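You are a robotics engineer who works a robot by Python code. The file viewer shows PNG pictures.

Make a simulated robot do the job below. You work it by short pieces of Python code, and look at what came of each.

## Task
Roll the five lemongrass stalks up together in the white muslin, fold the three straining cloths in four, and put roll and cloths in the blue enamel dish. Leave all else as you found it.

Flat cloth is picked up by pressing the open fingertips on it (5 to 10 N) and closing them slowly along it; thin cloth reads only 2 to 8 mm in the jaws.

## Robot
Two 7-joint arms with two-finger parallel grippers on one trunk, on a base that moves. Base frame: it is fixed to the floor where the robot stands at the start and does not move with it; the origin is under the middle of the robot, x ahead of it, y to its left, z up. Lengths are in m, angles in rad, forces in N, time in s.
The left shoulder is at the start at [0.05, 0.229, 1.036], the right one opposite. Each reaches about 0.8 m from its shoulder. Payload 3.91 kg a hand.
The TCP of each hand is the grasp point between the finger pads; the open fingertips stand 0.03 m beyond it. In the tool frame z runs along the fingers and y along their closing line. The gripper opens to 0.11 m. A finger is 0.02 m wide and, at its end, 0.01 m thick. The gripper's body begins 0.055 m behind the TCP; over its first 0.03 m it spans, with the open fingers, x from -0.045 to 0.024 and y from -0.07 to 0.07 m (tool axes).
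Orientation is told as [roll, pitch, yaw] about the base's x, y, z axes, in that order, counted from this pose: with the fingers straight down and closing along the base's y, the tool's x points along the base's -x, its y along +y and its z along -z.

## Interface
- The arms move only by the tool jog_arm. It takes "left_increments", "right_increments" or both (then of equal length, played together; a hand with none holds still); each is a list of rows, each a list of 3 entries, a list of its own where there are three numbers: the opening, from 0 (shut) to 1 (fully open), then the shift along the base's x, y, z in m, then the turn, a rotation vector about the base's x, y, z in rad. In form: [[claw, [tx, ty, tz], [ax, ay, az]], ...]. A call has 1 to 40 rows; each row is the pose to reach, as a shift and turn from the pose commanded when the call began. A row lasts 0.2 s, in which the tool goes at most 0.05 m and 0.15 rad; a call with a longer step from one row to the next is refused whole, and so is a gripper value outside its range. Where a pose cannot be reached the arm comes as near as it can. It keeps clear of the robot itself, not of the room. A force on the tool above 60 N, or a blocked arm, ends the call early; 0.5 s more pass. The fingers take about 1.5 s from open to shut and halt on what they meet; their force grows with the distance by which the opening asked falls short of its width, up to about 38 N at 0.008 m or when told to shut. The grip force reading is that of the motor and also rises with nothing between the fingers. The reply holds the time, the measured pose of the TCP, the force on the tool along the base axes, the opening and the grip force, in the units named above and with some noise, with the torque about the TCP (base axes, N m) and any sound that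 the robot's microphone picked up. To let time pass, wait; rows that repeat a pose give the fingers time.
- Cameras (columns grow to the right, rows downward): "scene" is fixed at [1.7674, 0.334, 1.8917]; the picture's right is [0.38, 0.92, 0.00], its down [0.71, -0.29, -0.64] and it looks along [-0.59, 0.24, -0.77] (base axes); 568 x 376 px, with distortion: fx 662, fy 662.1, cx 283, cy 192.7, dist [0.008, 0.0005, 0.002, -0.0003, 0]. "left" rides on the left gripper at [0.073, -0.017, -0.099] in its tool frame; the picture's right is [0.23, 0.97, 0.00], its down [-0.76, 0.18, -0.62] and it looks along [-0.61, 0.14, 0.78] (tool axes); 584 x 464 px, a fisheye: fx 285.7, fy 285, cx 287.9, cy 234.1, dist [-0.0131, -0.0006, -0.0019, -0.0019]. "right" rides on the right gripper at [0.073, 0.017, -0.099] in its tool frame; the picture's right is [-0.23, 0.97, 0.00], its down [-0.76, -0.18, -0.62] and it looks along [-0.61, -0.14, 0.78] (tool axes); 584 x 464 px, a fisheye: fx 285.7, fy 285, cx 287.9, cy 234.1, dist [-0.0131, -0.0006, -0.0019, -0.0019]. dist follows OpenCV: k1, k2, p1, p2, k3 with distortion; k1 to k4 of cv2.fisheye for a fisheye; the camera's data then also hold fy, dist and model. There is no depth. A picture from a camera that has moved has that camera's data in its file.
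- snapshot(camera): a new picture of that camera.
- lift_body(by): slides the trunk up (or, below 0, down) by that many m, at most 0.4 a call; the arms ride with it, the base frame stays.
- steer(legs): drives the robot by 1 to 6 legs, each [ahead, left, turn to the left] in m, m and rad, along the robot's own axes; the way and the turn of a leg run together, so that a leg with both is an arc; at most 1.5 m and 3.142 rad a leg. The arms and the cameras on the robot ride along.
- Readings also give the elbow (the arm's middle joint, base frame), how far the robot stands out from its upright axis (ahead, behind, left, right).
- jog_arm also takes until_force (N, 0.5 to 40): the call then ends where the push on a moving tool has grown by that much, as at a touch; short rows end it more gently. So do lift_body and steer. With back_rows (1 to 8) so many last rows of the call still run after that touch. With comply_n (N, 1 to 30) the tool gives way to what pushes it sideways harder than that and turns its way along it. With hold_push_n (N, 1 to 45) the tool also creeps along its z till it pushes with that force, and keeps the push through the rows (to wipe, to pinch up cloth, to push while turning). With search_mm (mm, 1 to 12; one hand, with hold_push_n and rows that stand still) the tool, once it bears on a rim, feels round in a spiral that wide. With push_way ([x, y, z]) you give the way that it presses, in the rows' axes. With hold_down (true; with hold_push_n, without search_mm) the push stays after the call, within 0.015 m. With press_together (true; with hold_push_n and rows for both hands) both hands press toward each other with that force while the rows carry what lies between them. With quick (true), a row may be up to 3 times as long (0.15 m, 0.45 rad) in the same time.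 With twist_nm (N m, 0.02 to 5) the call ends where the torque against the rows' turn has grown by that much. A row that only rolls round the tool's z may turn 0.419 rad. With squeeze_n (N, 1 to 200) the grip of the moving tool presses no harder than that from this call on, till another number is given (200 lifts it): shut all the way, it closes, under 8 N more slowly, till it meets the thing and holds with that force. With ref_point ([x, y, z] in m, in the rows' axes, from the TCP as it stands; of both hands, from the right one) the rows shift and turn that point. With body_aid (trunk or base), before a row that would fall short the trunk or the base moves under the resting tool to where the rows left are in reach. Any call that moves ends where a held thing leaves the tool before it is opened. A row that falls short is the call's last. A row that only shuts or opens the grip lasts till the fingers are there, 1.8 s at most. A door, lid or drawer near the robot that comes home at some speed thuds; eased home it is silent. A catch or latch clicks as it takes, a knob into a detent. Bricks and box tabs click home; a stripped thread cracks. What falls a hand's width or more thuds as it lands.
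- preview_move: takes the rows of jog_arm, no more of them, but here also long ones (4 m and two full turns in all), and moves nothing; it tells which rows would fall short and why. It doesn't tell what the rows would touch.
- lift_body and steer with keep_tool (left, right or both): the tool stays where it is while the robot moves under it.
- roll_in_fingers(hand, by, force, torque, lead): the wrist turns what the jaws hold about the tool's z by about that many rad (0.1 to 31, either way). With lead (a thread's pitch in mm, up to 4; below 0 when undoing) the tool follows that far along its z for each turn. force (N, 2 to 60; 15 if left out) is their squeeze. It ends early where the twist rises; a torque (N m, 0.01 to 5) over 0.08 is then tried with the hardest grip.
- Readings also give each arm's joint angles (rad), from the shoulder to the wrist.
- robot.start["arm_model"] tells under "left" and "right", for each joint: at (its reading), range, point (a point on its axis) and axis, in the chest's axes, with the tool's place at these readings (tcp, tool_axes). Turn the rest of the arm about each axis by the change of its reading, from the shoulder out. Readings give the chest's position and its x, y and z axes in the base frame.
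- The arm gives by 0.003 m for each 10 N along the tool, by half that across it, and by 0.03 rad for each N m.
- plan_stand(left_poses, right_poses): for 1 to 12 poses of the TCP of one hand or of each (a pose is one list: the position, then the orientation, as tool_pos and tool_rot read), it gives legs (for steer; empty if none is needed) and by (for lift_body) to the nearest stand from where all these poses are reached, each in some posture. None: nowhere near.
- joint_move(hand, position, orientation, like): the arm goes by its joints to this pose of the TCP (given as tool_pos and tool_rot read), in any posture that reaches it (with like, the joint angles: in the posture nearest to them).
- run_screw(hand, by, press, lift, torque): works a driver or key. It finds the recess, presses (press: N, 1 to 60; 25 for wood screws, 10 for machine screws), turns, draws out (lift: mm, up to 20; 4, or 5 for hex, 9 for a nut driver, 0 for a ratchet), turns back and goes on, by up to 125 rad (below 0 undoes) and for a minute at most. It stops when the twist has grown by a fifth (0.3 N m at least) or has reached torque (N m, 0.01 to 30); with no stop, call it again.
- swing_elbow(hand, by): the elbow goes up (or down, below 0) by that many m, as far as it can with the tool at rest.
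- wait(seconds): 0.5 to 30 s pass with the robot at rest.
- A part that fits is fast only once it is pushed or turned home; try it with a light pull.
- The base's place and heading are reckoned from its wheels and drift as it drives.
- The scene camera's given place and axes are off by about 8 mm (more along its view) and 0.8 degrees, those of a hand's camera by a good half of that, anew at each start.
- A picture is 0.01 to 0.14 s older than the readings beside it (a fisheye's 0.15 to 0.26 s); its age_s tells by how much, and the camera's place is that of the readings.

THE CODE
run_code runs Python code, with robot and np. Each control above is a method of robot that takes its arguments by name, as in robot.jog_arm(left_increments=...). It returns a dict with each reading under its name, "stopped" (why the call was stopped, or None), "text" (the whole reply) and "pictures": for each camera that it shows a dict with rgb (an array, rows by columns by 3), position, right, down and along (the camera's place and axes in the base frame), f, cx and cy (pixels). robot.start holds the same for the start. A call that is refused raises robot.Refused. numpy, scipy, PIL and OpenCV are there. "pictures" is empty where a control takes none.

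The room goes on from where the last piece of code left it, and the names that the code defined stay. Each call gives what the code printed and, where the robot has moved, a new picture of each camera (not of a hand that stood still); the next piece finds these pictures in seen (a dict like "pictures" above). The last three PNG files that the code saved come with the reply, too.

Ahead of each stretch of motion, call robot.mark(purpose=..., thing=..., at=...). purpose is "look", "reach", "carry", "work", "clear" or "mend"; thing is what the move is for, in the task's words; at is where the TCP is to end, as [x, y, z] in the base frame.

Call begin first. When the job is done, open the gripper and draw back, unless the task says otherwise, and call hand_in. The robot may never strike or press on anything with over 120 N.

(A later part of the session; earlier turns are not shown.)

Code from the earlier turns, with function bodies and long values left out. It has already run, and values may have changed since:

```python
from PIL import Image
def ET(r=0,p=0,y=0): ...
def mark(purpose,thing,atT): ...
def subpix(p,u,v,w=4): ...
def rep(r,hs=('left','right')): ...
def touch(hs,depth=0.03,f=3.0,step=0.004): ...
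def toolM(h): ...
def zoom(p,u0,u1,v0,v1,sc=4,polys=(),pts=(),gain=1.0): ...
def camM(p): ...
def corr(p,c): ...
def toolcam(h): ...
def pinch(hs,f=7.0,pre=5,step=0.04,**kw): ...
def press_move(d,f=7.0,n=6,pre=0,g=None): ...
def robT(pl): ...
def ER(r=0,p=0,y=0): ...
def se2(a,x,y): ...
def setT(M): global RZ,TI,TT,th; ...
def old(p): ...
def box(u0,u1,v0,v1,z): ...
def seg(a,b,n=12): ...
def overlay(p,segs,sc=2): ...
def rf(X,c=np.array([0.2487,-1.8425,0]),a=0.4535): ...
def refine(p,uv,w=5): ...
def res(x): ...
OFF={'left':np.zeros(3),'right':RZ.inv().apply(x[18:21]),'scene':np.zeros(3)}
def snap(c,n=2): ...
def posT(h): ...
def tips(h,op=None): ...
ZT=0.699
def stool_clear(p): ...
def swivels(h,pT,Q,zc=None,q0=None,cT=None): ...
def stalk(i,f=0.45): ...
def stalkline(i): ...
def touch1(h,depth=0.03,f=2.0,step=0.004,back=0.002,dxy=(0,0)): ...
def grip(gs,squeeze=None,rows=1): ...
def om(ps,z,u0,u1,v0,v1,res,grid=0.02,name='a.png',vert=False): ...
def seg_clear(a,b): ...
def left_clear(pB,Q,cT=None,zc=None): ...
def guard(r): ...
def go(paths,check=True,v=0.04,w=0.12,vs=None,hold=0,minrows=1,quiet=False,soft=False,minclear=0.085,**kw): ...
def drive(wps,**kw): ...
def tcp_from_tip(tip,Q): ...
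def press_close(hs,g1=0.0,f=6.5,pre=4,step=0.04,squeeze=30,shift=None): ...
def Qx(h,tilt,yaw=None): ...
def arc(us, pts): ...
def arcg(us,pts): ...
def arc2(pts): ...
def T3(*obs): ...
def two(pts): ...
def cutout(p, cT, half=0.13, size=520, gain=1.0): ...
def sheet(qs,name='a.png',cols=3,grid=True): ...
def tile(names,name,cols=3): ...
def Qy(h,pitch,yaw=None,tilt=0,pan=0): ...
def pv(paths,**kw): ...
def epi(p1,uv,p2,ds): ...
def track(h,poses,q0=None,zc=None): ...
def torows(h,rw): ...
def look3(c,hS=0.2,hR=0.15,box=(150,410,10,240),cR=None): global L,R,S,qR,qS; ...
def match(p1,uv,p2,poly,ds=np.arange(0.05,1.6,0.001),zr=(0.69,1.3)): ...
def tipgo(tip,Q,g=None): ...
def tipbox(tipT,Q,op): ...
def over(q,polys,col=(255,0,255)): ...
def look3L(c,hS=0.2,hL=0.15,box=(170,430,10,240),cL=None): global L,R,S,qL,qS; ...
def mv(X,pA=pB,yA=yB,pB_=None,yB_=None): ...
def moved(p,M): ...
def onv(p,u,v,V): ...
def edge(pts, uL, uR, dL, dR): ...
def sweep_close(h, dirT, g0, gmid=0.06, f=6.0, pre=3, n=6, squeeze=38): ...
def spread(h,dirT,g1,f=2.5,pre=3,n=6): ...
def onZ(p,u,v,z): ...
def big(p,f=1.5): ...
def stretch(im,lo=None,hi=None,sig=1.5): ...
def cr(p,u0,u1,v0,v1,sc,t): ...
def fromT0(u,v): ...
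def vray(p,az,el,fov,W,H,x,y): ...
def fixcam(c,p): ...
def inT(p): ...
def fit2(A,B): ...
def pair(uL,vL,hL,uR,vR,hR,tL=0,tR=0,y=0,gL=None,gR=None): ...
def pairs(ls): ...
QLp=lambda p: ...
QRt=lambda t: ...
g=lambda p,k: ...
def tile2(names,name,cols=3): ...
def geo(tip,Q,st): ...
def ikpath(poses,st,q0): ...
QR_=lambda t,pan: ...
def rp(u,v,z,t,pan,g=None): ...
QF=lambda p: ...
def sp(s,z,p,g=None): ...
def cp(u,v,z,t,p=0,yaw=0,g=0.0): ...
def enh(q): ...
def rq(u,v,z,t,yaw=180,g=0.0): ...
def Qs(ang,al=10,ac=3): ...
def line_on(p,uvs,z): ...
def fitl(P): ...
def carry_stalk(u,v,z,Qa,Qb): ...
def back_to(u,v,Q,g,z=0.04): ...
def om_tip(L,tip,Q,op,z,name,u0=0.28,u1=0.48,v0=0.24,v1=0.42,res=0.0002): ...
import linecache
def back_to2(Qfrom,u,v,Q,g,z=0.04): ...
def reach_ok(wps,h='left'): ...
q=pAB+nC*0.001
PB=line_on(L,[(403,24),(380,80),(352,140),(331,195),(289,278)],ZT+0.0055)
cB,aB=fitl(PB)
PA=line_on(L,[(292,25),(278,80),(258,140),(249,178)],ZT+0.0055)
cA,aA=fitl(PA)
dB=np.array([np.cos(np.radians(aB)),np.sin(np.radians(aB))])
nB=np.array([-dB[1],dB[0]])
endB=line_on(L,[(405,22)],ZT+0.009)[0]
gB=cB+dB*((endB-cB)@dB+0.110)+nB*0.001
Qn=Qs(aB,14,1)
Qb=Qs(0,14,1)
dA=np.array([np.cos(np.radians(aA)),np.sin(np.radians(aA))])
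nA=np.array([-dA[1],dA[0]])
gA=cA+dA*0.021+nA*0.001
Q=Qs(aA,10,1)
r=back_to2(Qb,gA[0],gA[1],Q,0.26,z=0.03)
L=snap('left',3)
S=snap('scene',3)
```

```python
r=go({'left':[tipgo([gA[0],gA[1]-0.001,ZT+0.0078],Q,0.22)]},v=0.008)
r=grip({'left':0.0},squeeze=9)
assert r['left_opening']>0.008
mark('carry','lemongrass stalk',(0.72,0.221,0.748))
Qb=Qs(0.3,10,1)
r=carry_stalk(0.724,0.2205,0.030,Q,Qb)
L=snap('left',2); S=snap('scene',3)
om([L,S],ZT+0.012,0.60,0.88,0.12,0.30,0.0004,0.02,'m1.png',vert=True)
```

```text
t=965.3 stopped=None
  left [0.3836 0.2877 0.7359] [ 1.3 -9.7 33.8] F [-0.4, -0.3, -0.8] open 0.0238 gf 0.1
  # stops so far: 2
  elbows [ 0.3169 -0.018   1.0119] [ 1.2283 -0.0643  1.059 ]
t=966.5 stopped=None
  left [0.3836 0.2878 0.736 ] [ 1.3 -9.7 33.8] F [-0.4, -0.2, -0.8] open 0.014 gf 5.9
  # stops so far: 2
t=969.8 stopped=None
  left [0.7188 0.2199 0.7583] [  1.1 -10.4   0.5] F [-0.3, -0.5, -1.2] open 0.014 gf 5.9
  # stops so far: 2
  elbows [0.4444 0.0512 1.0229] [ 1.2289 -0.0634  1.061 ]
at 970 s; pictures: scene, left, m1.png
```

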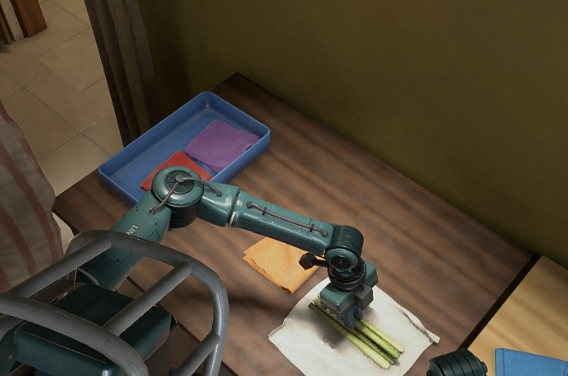

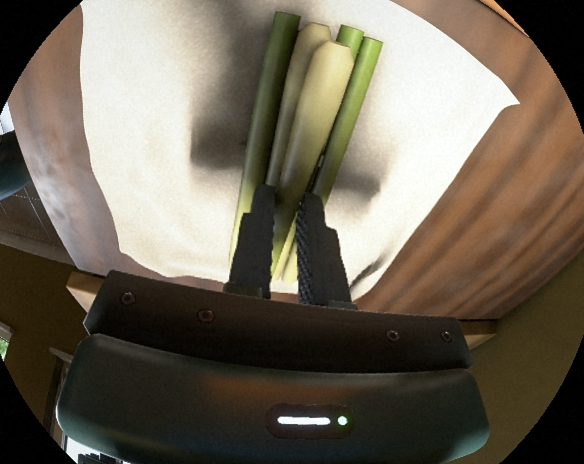

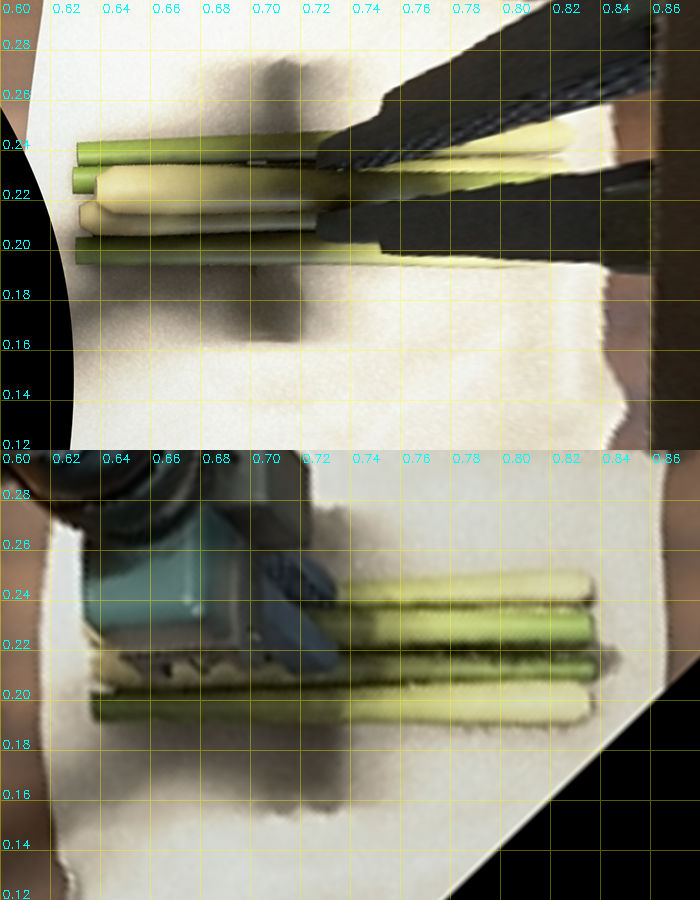

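```python
r=go({'left':[tipgo([0.7175,0.2205,ZT+0.0205],Qb)]},v=0.008)
r=grip({'left':0.18})
L=snap('left',2); S=snap('scene',3)
om([L,S],ZT+0.012,0.60,0.88,0.12,0.30,0.0004,0.02,'m1.png',vert=True)
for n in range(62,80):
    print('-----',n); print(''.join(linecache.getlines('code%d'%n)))
```

```text
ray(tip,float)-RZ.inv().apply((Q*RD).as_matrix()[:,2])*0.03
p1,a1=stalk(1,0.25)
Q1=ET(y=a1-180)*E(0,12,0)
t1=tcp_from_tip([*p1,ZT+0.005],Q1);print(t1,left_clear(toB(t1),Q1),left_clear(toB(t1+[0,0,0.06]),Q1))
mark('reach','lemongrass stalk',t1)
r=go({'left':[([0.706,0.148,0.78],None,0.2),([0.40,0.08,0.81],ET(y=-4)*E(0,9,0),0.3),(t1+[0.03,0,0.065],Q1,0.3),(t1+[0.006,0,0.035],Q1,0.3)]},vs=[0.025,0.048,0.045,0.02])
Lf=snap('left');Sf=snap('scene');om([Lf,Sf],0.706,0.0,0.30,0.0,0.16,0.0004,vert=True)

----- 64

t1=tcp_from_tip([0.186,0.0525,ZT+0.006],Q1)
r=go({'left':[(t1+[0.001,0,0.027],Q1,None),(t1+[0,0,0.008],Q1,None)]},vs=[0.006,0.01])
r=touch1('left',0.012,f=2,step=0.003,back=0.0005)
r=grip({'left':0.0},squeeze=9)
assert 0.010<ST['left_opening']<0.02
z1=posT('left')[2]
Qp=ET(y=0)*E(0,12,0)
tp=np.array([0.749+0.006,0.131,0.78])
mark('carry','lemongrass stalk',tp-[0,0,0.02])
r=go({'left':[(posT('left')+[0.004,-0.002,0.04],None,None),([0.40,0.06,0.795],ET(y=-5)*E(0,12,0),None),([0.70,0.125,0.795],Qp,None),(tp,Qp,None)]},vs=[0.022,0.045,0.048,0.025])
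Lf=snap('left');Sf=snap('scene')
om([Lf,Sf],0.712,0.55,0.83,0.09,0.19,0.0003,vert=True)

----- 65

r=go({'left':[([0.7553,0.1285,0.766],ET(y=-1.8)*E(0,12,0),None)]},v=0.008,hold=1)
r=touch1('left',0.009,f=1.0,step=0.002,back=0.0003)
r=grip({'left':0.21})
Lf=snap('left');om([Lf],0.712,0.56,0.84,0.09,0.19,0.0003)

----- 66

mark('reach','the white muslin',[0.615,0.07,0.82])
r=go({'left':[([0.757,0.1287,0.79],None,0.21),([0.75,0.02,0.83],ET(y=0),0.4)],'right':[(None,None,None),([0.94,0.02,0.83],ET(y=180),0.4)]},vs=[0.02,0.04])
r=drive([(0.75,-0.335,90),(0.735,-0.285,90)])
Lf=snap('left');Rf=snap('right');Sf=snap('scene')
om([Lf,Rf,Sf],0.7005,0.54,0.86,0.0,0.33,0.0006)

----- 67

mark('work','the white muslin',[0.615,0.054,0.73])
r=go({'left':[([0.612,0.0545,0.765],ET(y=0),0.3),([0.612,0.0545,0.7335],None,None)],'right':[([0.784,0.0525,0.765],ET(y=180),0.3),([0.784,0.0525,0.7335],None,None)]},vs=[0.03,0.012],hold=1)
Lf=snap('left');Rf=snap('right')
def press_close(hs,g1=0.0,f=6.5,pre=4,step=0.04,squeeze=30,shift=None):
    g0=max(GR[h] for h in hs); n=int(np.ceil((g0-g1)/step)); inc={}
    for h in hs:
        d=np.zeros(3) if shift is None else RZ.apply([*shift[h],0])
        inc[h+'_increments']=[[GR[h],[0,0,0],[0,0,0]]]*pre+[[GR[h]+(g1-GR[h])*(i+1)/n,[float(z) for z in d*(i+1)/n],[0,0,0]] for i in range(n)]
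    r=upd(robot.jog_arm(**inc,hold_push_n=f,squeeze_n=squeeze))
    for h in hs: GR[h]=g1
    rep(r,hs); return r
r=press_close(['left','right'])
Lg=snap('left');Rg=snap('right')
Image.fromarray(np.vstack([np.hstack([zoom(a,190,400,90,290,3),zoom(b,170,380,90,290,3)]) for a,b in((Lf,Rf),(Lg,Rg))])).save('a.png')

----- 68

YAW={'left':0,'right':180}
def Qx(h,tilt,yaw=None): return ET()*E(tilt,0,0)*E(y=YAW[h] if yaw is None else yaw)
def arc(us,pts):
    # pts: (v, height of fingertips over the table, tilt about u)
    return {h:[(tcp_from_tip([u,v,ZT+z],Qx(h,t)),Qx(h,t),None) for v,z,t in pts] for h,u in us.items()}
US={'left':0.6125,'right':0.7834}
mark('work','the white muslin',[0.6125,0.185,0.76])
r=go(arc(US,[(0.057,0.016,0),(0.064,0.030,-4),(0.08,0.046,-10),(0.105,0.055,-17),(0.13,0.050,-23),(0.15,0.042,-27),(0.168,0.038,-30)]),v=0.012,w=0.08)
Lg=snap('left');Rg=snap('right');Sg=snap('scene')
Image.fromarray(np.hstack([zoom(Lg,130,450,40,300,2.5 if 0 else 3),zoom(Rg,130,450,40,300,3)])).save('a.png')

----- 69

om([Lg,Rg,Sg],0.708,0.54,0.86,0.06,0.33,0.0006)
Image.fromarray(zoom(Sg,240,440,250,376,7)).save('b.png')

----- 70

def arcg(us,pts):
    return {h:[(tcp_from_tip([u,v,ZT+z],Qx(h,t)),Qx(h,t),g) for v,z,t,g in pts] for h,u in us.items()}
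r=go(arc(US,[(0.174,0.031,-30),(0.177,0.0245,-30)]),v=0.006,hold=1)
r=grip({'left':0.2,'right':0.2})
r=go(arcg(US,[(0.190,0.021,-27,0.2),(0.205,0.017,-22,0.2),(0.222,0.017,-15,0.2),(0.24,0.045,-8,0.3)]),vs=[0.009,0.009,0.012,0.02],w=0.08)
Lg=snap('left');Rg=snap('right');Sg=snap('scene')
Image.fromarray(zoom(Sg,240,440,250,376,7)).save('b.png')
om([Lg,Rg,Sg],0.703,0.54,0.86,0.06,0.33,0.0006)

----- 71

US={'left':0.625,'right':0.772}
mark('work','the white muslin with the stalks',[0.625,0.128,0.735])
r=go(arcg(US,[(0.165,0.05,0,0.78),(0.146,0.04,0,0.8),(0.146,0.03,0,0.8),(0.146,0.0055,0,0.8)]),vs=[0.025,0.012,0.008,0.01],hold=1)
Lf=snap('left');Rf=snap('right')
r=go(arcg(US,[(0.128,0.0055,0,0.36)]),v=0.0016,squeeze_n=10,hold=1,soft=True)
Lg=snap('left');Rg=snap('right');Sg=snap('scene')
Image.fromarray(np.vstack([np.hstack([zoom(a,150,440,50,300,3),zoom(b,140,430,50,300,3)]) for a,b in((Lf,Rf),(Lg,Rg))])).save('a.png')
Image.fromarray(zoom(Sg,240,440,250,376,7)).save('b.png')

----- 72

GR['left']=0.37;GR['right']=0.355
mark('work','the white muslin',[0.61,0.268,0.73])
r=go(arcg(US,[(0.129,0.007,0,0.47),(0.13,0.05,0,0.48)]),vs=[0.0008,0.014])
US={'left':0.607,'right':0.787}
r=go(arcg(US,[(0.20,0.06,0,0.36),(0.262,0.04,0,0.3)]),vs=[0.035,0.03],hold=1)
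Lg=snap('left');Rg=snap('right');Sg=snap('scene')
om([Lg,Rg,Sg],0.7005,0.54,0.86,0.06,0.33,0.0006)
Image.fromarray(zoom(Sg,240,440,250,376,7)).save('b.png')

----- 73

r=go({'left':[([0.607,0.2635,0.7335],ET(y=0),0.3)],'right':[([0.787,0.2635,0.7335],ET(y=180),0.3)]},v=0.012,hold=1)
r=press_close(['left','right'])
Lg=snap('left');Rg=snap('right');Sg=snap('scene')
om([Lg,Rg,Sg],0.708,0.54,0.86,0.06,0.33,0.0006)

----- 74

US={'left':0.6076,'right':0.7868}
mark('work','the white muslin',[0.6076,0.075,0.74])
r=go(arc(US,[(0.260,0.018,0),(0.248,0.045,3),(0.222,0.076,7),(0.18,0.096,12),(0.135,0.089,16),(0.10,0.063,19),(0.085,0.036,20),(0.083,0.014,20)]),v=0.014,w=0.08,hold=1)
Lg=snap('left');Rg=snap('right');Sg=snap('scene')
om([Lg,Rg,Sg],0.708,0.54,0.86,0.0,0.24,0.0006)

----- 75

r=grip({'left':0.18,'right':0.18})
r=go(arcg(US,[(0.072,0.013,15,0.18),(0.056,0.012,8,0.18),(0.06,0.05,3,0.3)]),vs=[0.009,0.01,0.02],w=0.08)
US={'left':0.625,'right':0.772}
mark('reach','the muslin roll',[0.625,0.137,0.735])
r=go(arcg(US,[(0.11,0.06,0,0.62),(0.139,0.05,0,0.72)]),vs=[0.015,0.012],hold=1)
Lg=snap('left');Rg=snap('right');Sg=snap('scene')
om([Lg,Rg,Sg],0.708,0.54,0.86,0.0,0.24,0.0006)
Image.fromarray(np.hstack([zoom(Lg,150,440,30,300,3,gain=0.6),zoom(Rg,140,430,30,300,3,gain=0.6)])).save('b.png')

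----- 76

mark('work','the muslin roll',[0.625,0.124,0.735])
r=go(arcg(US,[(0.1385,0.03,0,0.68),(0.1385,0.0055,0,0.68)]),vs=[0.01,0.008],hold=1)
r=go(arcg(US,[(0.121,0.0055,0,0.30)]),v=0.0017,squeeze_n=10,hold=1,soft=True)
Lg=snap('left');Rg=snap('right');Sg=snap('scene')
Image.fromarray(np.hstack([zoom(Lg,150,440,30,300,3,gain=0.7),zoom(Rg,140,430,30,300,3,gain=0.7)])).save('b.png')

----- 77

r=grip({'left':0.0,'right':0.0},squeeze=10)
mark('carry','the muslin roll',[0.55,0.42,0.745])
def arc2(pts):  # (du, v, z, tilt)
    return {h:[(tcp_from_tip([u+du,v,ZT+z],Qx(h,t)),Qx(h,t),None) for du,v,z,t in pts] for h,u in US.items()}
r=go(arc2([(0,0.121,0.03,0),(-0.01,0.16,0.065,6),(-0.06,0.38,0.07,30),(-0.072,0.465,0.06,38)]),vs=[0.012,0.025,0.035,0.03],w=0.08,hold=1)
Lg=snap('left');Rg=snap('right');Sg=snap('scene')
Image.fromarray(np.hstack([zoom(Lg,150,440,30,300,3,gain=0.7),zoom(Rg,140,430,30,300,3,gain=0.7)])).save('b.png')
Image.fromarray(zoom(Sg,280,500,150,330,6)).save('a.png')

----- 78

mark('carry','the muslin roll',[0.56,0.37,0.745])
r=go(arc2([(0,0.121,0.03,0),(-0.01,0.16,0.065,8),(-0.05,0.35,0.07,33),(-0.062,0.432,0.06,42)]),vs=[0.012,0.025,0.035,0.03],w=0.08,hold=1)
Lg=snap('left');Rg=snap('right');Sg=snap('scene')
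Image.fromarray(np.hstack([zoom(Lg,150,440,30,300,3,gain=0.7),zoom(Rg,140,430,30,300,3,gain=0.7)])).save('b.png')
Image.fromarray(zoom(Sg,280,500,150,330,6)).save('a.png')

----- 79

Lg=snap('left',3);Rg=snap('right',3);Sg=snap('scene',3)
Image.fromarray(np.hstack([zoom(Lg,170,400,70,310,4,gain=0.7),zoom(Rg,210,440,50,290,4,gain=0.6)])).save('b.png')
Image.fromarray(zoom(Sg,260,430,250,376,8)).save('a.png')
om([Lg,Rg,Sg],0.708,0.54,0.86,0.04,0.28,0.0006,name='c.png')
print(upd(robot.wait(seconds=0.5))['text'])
at 971 s; pictures: scene, left, m1.png
```

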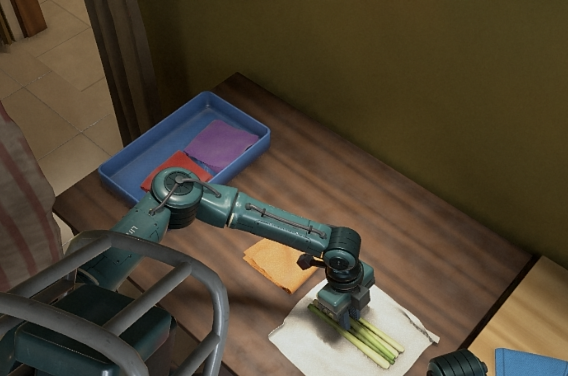

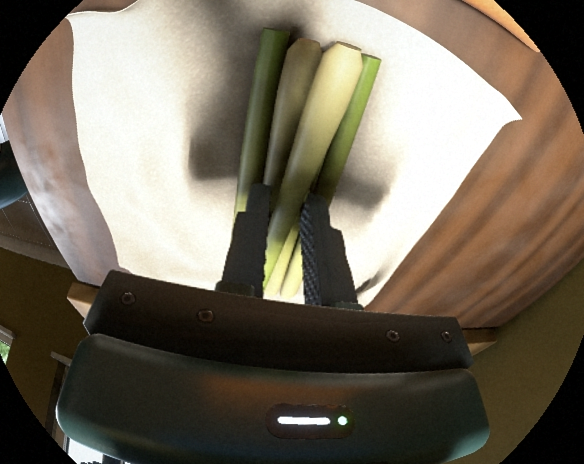

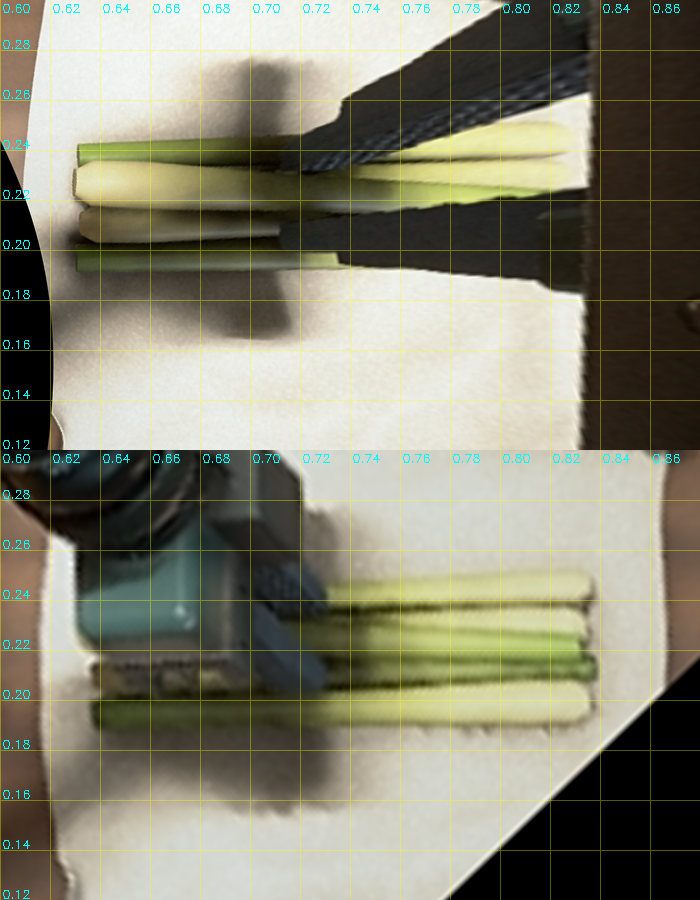

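```python
mark('reach','the white muslin',[0.655,0.095,0.735])
pl=posT('left'); pr=posT('right')
r=go({'left':[(pl+[0,0,0.035],None,0.18),([0.675,0.14,0.795],ET(y=0),0.3),([0.655,0.097,0.772],ET(y=0),0.3)],
      'right':[(pr+[-0.03,0,-0.01],None,0.3),([0.86,0.098,0.81],ET(y=180),0.3),([0.817,0.097,0.77],ET(y=180),0.3)]},vs=[0.02,0.035,0.025],hold=1)
L=snap('left',3);R=snap('right',3);S=snap('scene',3)
om([L,R,S],ZT+0.002,0.58,0.90,0.04,0.36,0.0005,0.02,'m1.png')
```

```text
t=973.1 stopped=None
  left [0.6549 0.0972 0.7721] [-0.2  0.  -0.3] F [-0.4, 0.0, -1.1] open 0.0333 gf 0.0
  right [0.8161 0.097  0.7699] [   0.1   -0.1 -179.9] F [0.9, -0.4, 0.5] open 0.0314 gf 0.0
  # stops so far: 2
  elbows [0.3783 0.0276 1.057 ] [1.109  0.0303 1.014 ]
at 973 s; pictures: scene, right, left, m1.png
```

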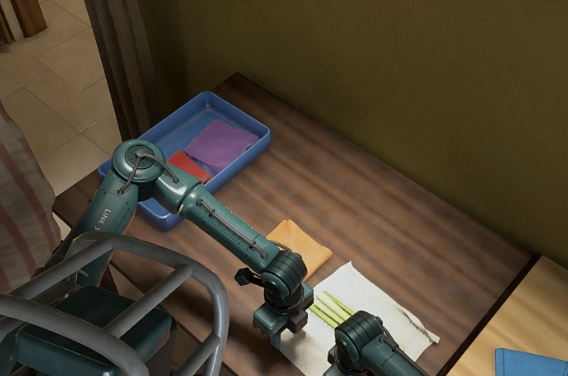

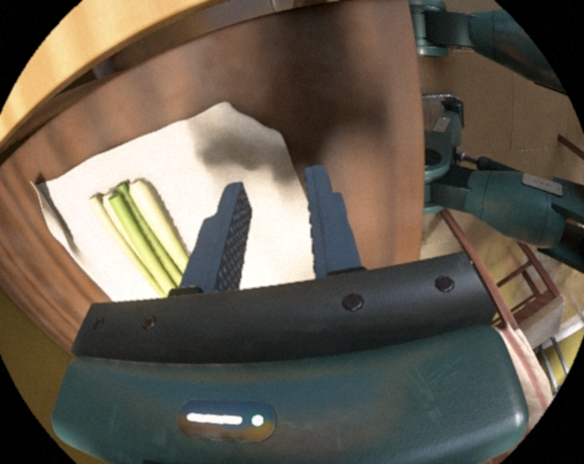

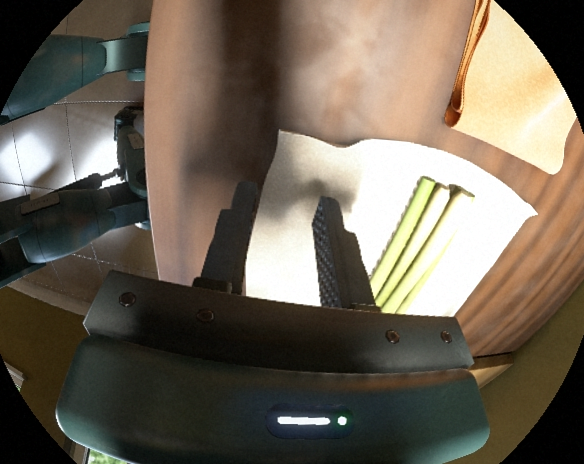

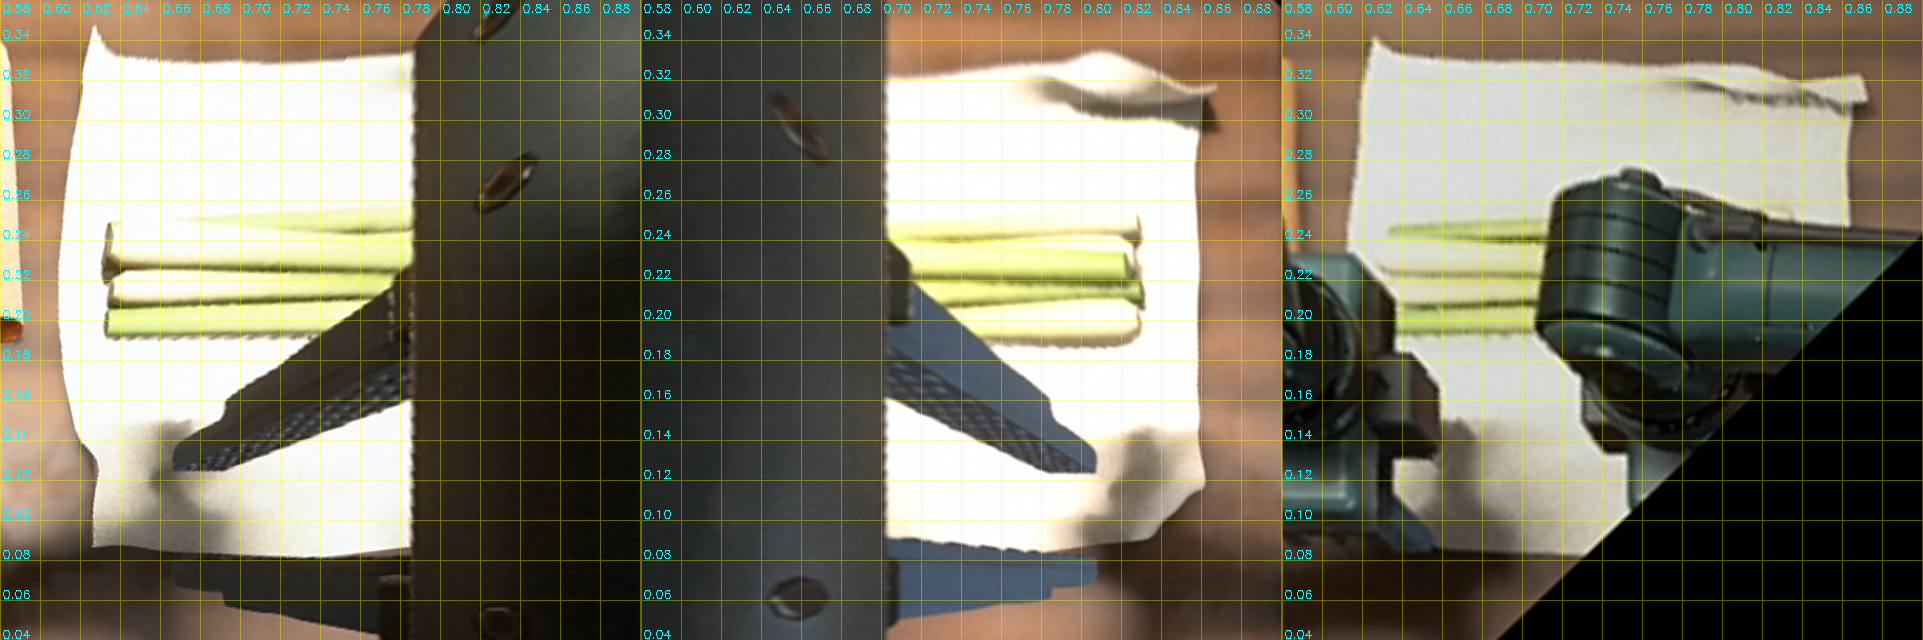

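```python
print(OFF)
mark('work','the white muslin',[0.657,0.099,0.733])
r=go({'left':[tipgo([0.657,0.0995,ZT+0.009],Qx('left',1),0.23)],'right':[tipgo([0.812,0.102,ZT+0.0055],Qx('right',1),0.23)]},v=0.012,hold=1)
Lf=snap('left');Rf=snap('right')
r=press_close(['left','right'],pre=4,step=0.04,squeeze=30)
Lg=snap('left');Rg=snap('right')
Image.fromarray(np.vstack([np.hstack([zoom(a,190,400,90,290,4,gain=0.6),zoom(b,170,380,90,290,4,gain=0.6)]) for a,b in((Lf,Rf),(Lg,Rg))])).save('m1.png')
```

```text
{'left': array([0., 0., 0.]), 'right': array([ 0.0048, -0.002 , -0.0018]), 'scene': array([0., 0., 0.])}
t=974.7 stopped=None
  left [0.6573 0.0996 0.7377] [ 0.8 -0.2  0.1] F [-0.4, -0.2, -0.9] open 0.0244 gf 0.1
  right [0.8125 0.1016 0.7346] [  -1.3    0.  -179.8] F [1.0, -0.4, 0.5] open 0.0249 gf 0.0
  # stops so far: 2
  elbows [0.3851 0.0304 1.037 ] [1.1018 0.0307 0.9957]
t=978.2 stopped=None
  left [0.6582 0.1    0.7334] [ 0.8 -0.2 -0.3] F [1.1, 0.9, 4.9] open 0.0017 gf 31.7
  right [0.8116 0.102  0.7308] [  -1.4   -0.3 -179.9] F [-0.3, -1.6, 7.1] open 0.0017 gf 33.0
  # stops so far: 2
at 978 s; pictures: scene, right, left, m1.png
```

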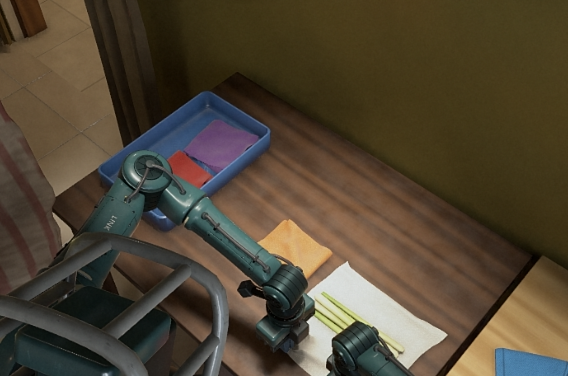

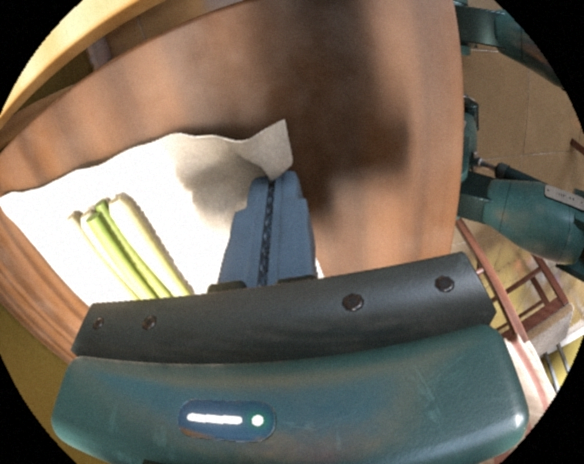

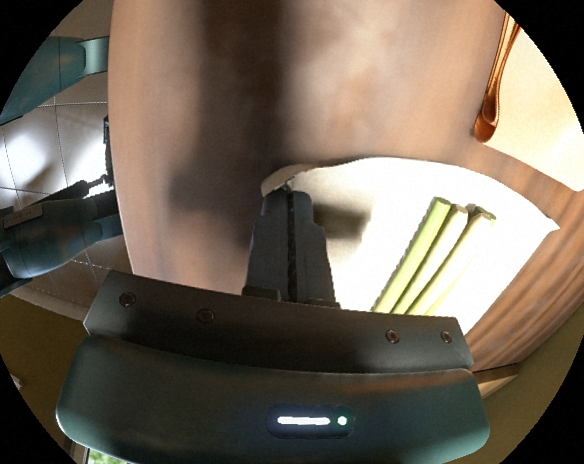

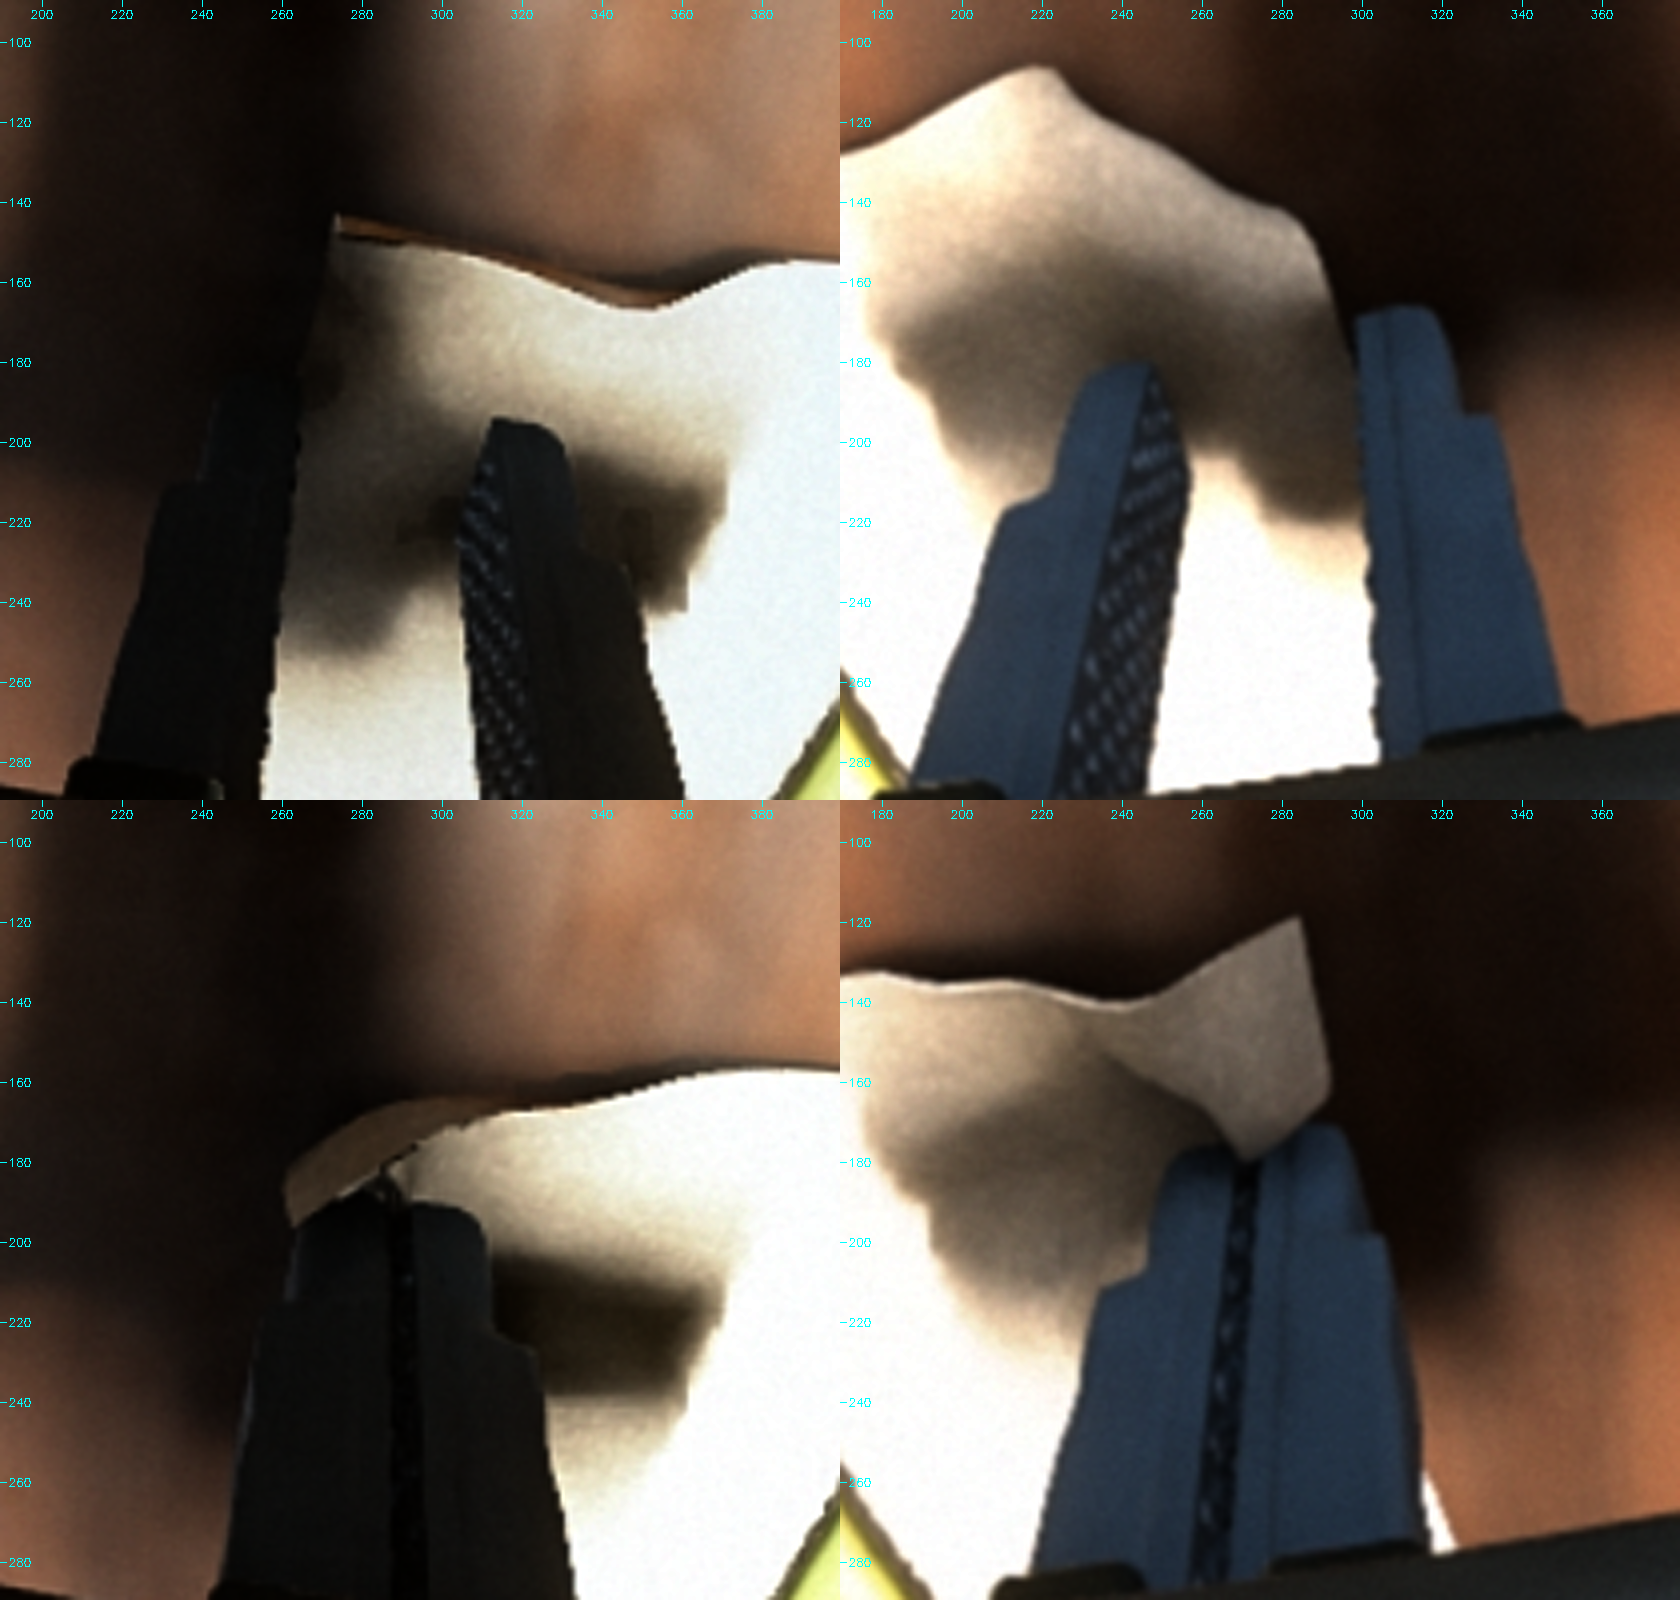

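```python
S=snap('scene',3)
om([Lg,Rg,S],ZT+0.004,0.58,0.90,0.04,0.36,0.0005,0.02,'m1.png')
```

```text
at 978 s; pictures: m1.png
```

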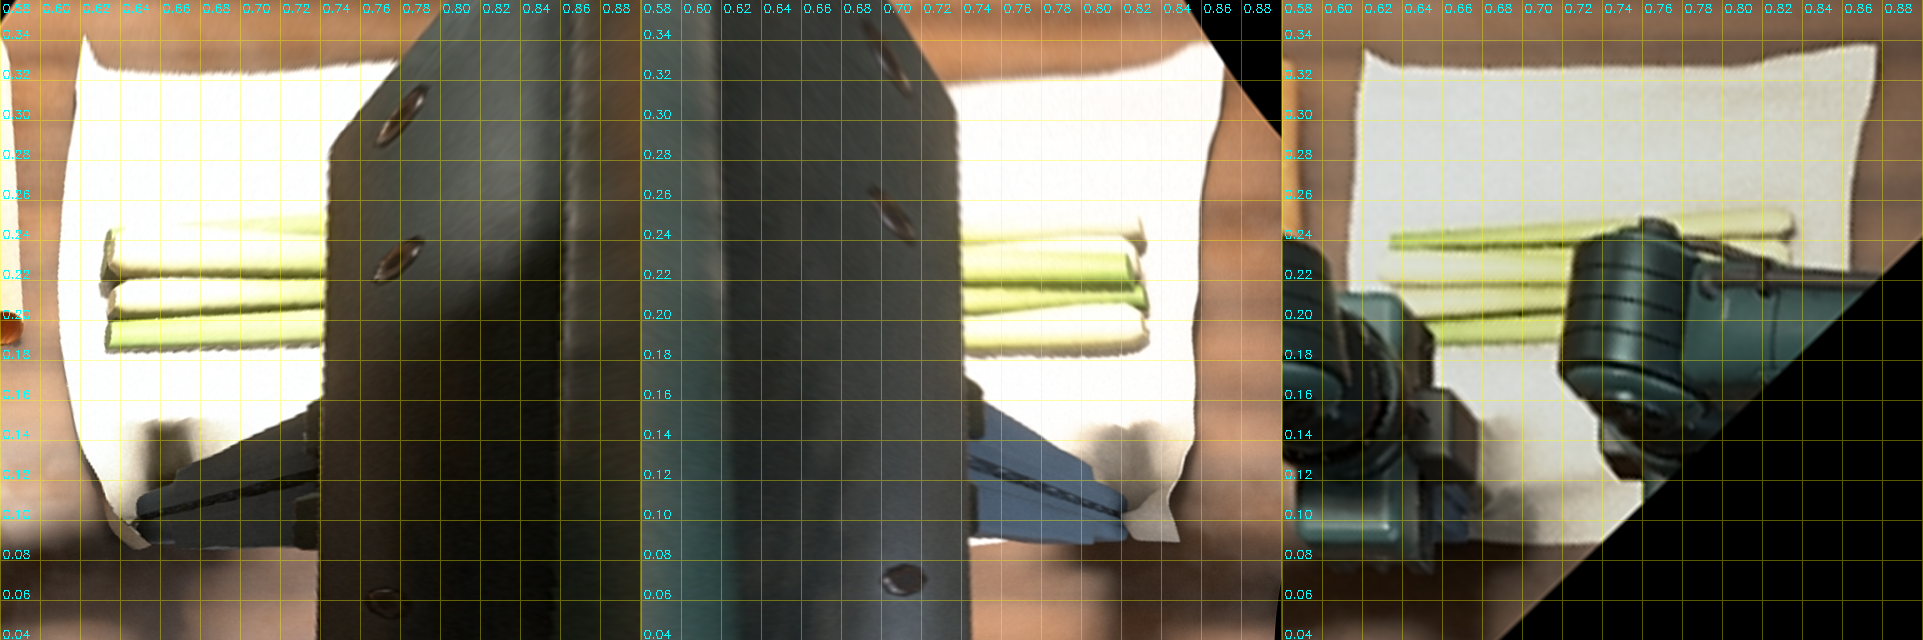

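```python
ZO={'left':0.005,'right':0.002}
def arc3(us,pts,dv={'left':0,'right':0}):
    return {h:[tipgo([u,v+dv[h],ZT+z+ZO[h]],Qx(h,t),g) for v,z,t,g in pts] for h,u in us.items()}
US={'left':0.658,'right':0.812}; DV={'left':0.0,'right':0.001}
mark('work','the white muslin',[0.658,0.222,0.765])
P=[(0.104,0.012,0,None),(0.111,0.027,-2,None),(0.124,0.044,-6,None),(0.145,0.055,-10,None),(0.170,0.056,-14,None),(0.193,0.048,-18,None),(0.206,0.039,-20,None),(0.211,0.034,-20,None)]
r=go(arc3(US,P,DV),v=0.012,w=0.08,hold=1)
L=snap('left',3);R=snap('right',3);S=snap('scene',3)
om([L,R,S],ZT+0.006,0.58,0.90,0.04,0.36,0.0005,0.02,'m1.png')
Image.fromarray(np.hstack([zoom(L,130,450,40,300,3,gain=0.6),zoom(R,130,450,40,300,3,gain=0.6)])).save('m2.png')
```

```text
t=981.4 stopped=None
  left [0.6576 0.2203 0.7628] [-19.8   0.1   0.3] F [1.1, 0.5, -0.6] open 0.0017 gf 31.3
  right [0.813  0.2223 0.7598] [ 20.3   0.5 179.8] F [-0.2, -0.8, 0.8] open 0.0017 gf 33.2
  # stops so far: 2
  elbows [0.476  0.057  1.0158] [0.9999 0.0549 0.993 ]
at 981 s; pictures: scene, right, left, m1.png, m2.png
```

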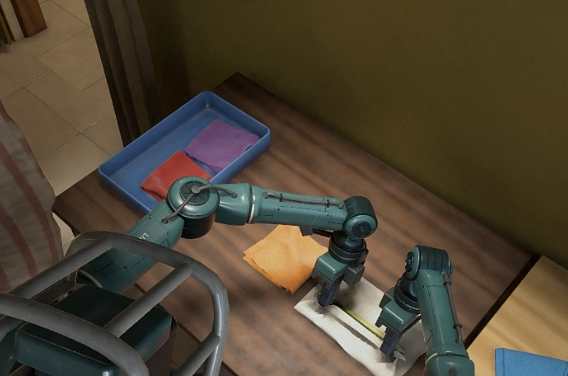

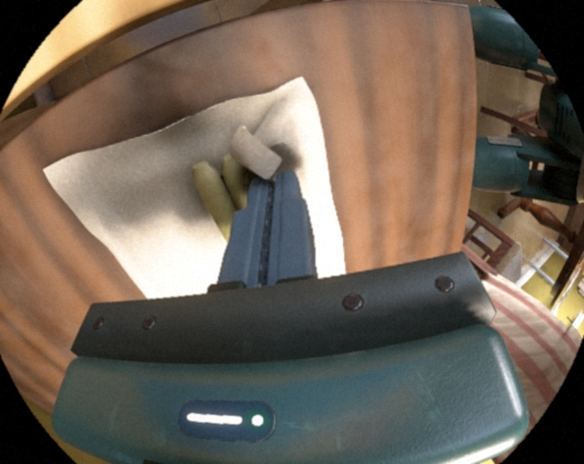

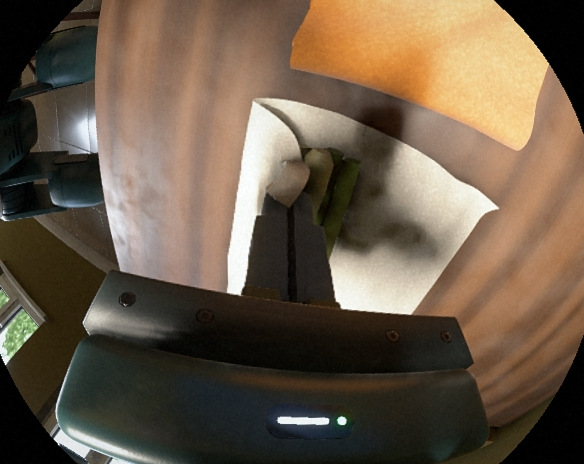

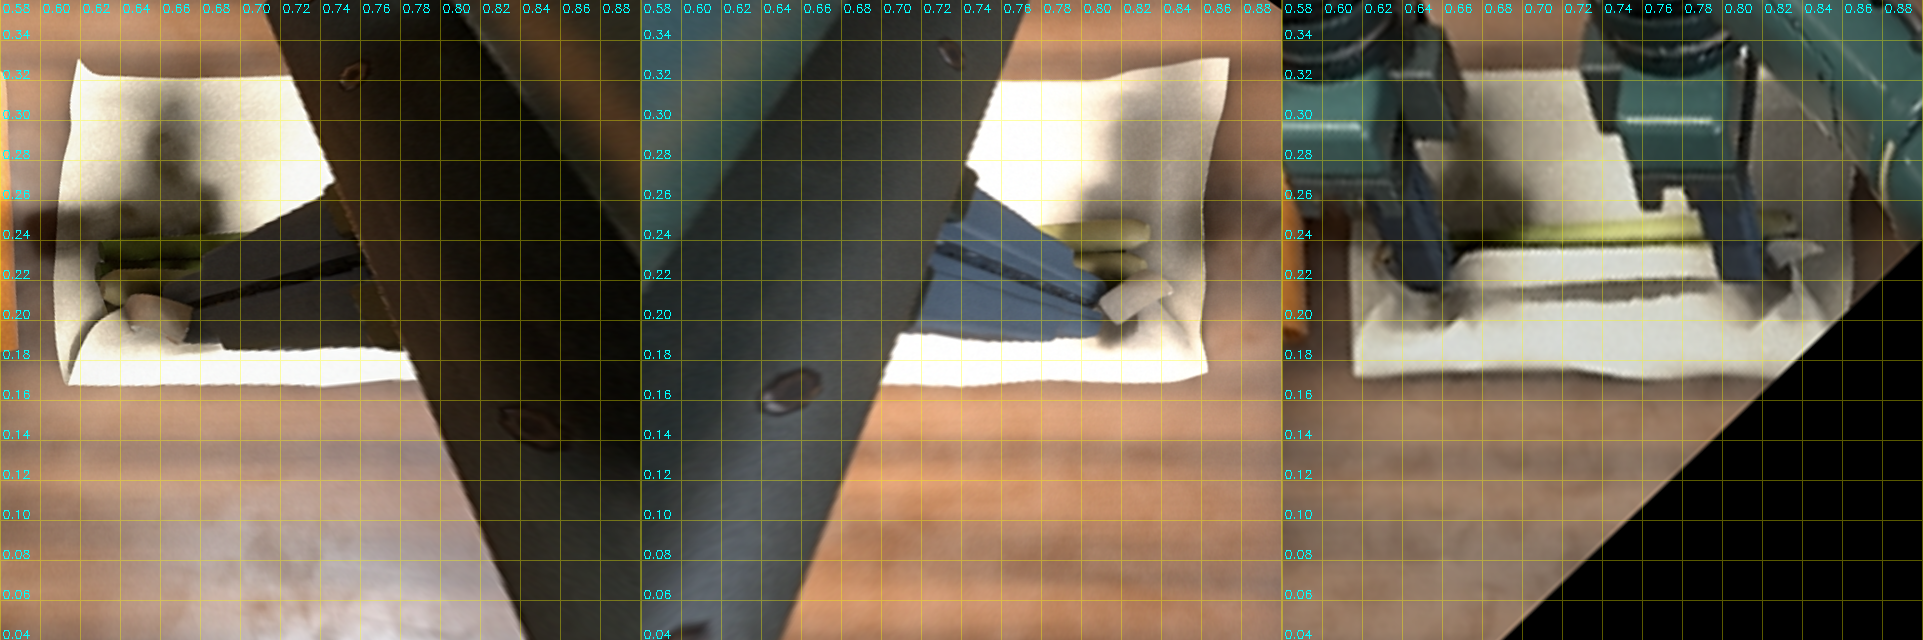

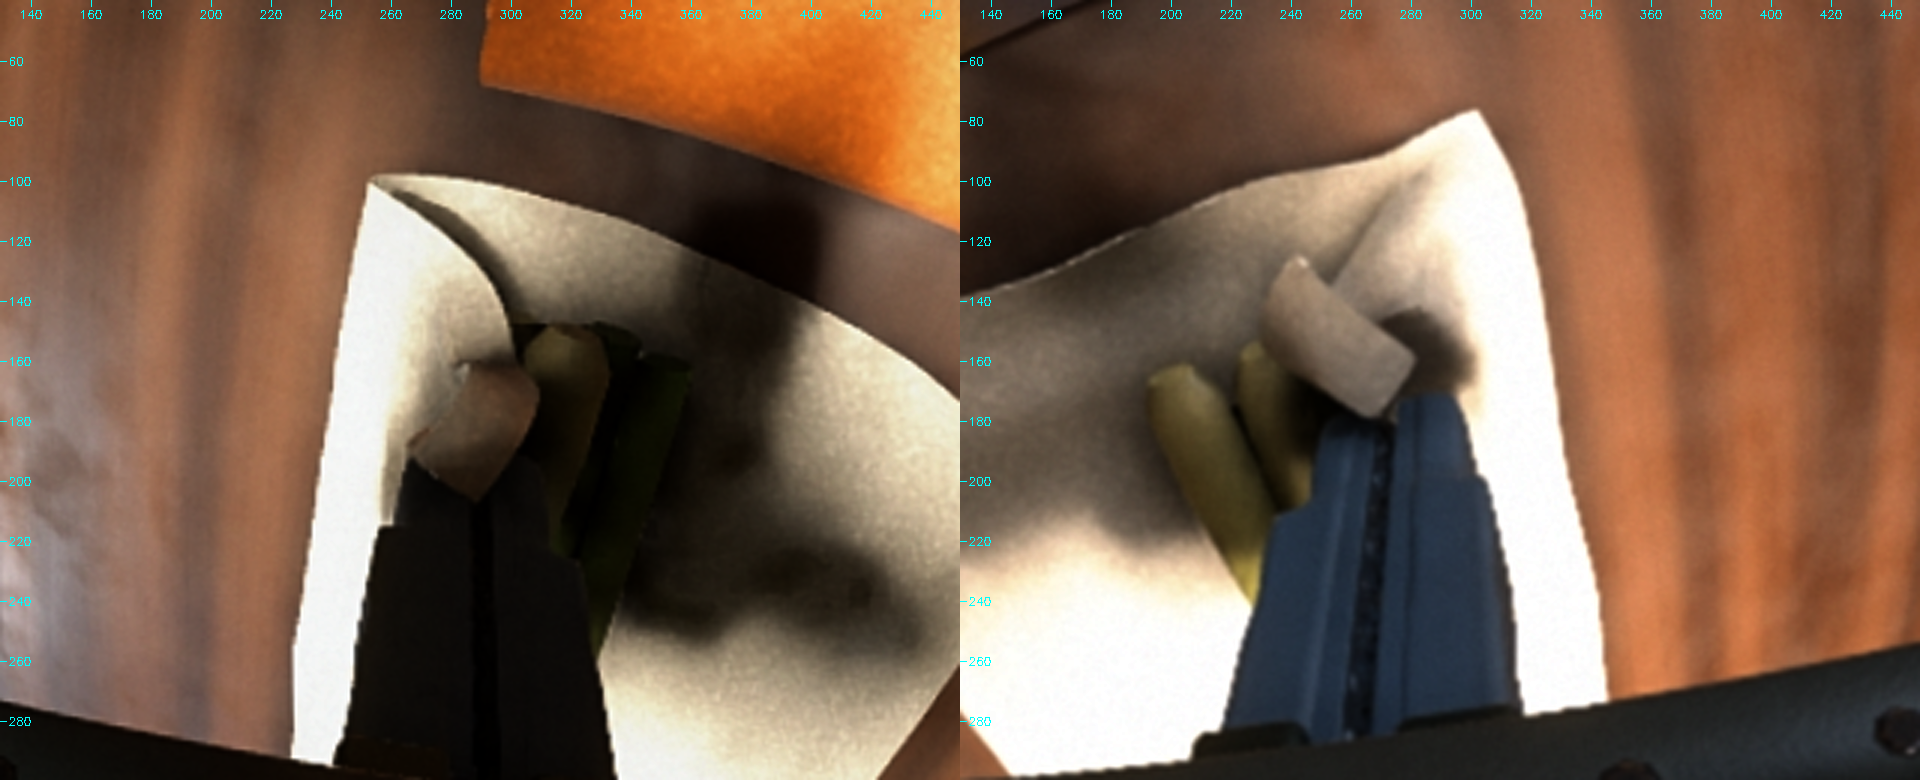

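```python
r=grip({'left':0.12,'right':0.12})
DV={'left':0.0,'right':0.001}
def arc4(pts,us=None,zr=0.0):
    us=us or US
    return {h:[tipgo([u,v+DV[h],ZT+z+ZO[h]+(zr if h=='right' else 0)],Qx(h,t),g) for v,z,t,g in pts] for h,u in us.items()}
r=go(arc4([(0.222,0.033,-9,0.12),(0.236,0.031,0,0.12),(0.252,0.029,2,0.12),(0.25,0.045,0,0.3),(0.222,0.05,0,0.75)],zr=-0.002),vs=[0.008,0.009,0.009,0.012,0.008],w=0.08,hold=1)
L=snap('left',3);R=snap('right',3);S=snap('scene',3)
om([L,R,S],ZT+0.008,0.58,0.90,0.10,0.36,0.0005,0.02,'m1.png')
Image.fromarray(np.hstack([zoom(L,130,450,40,300,3,gain=0.6),zoom(R,130,450,40,300,3,gain=0.6)])).save('m2.png')
```

```text
t=982.0 stopped=None
  left [0.6566 0.2209 0.7628] [-19.8   0.1   0.4] F [-0.2, -0.2, -1.0] open 0.0137 gf 0.0
  right [0.8131 0.2221 0.7598] [ 20.3   0.5 179.8] F [1.1, -0.2, 0.5] open 0.0137 gf 0.2
  # stops so far: 2
t=985.2 stopped=None
  left [0.6577 0.2222 0.7844] [ 0.2  0.1 -0.1] F [-0.5, -0.2, -0.9] open 0.0826 gf 0.2
  right [0.8123 0.223  0.7792] [  -0.1    0.  -179.9] F [0.6, -0.2, 0.4] open 0.0823 gf 0.0
  # stops so far: 2
  elbows [0.426  0.0475 1.051 ] [1.0581 0.0488 1.019 ]
at 985 s; pictures: scene, right, left, m1.png, m2.png
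```

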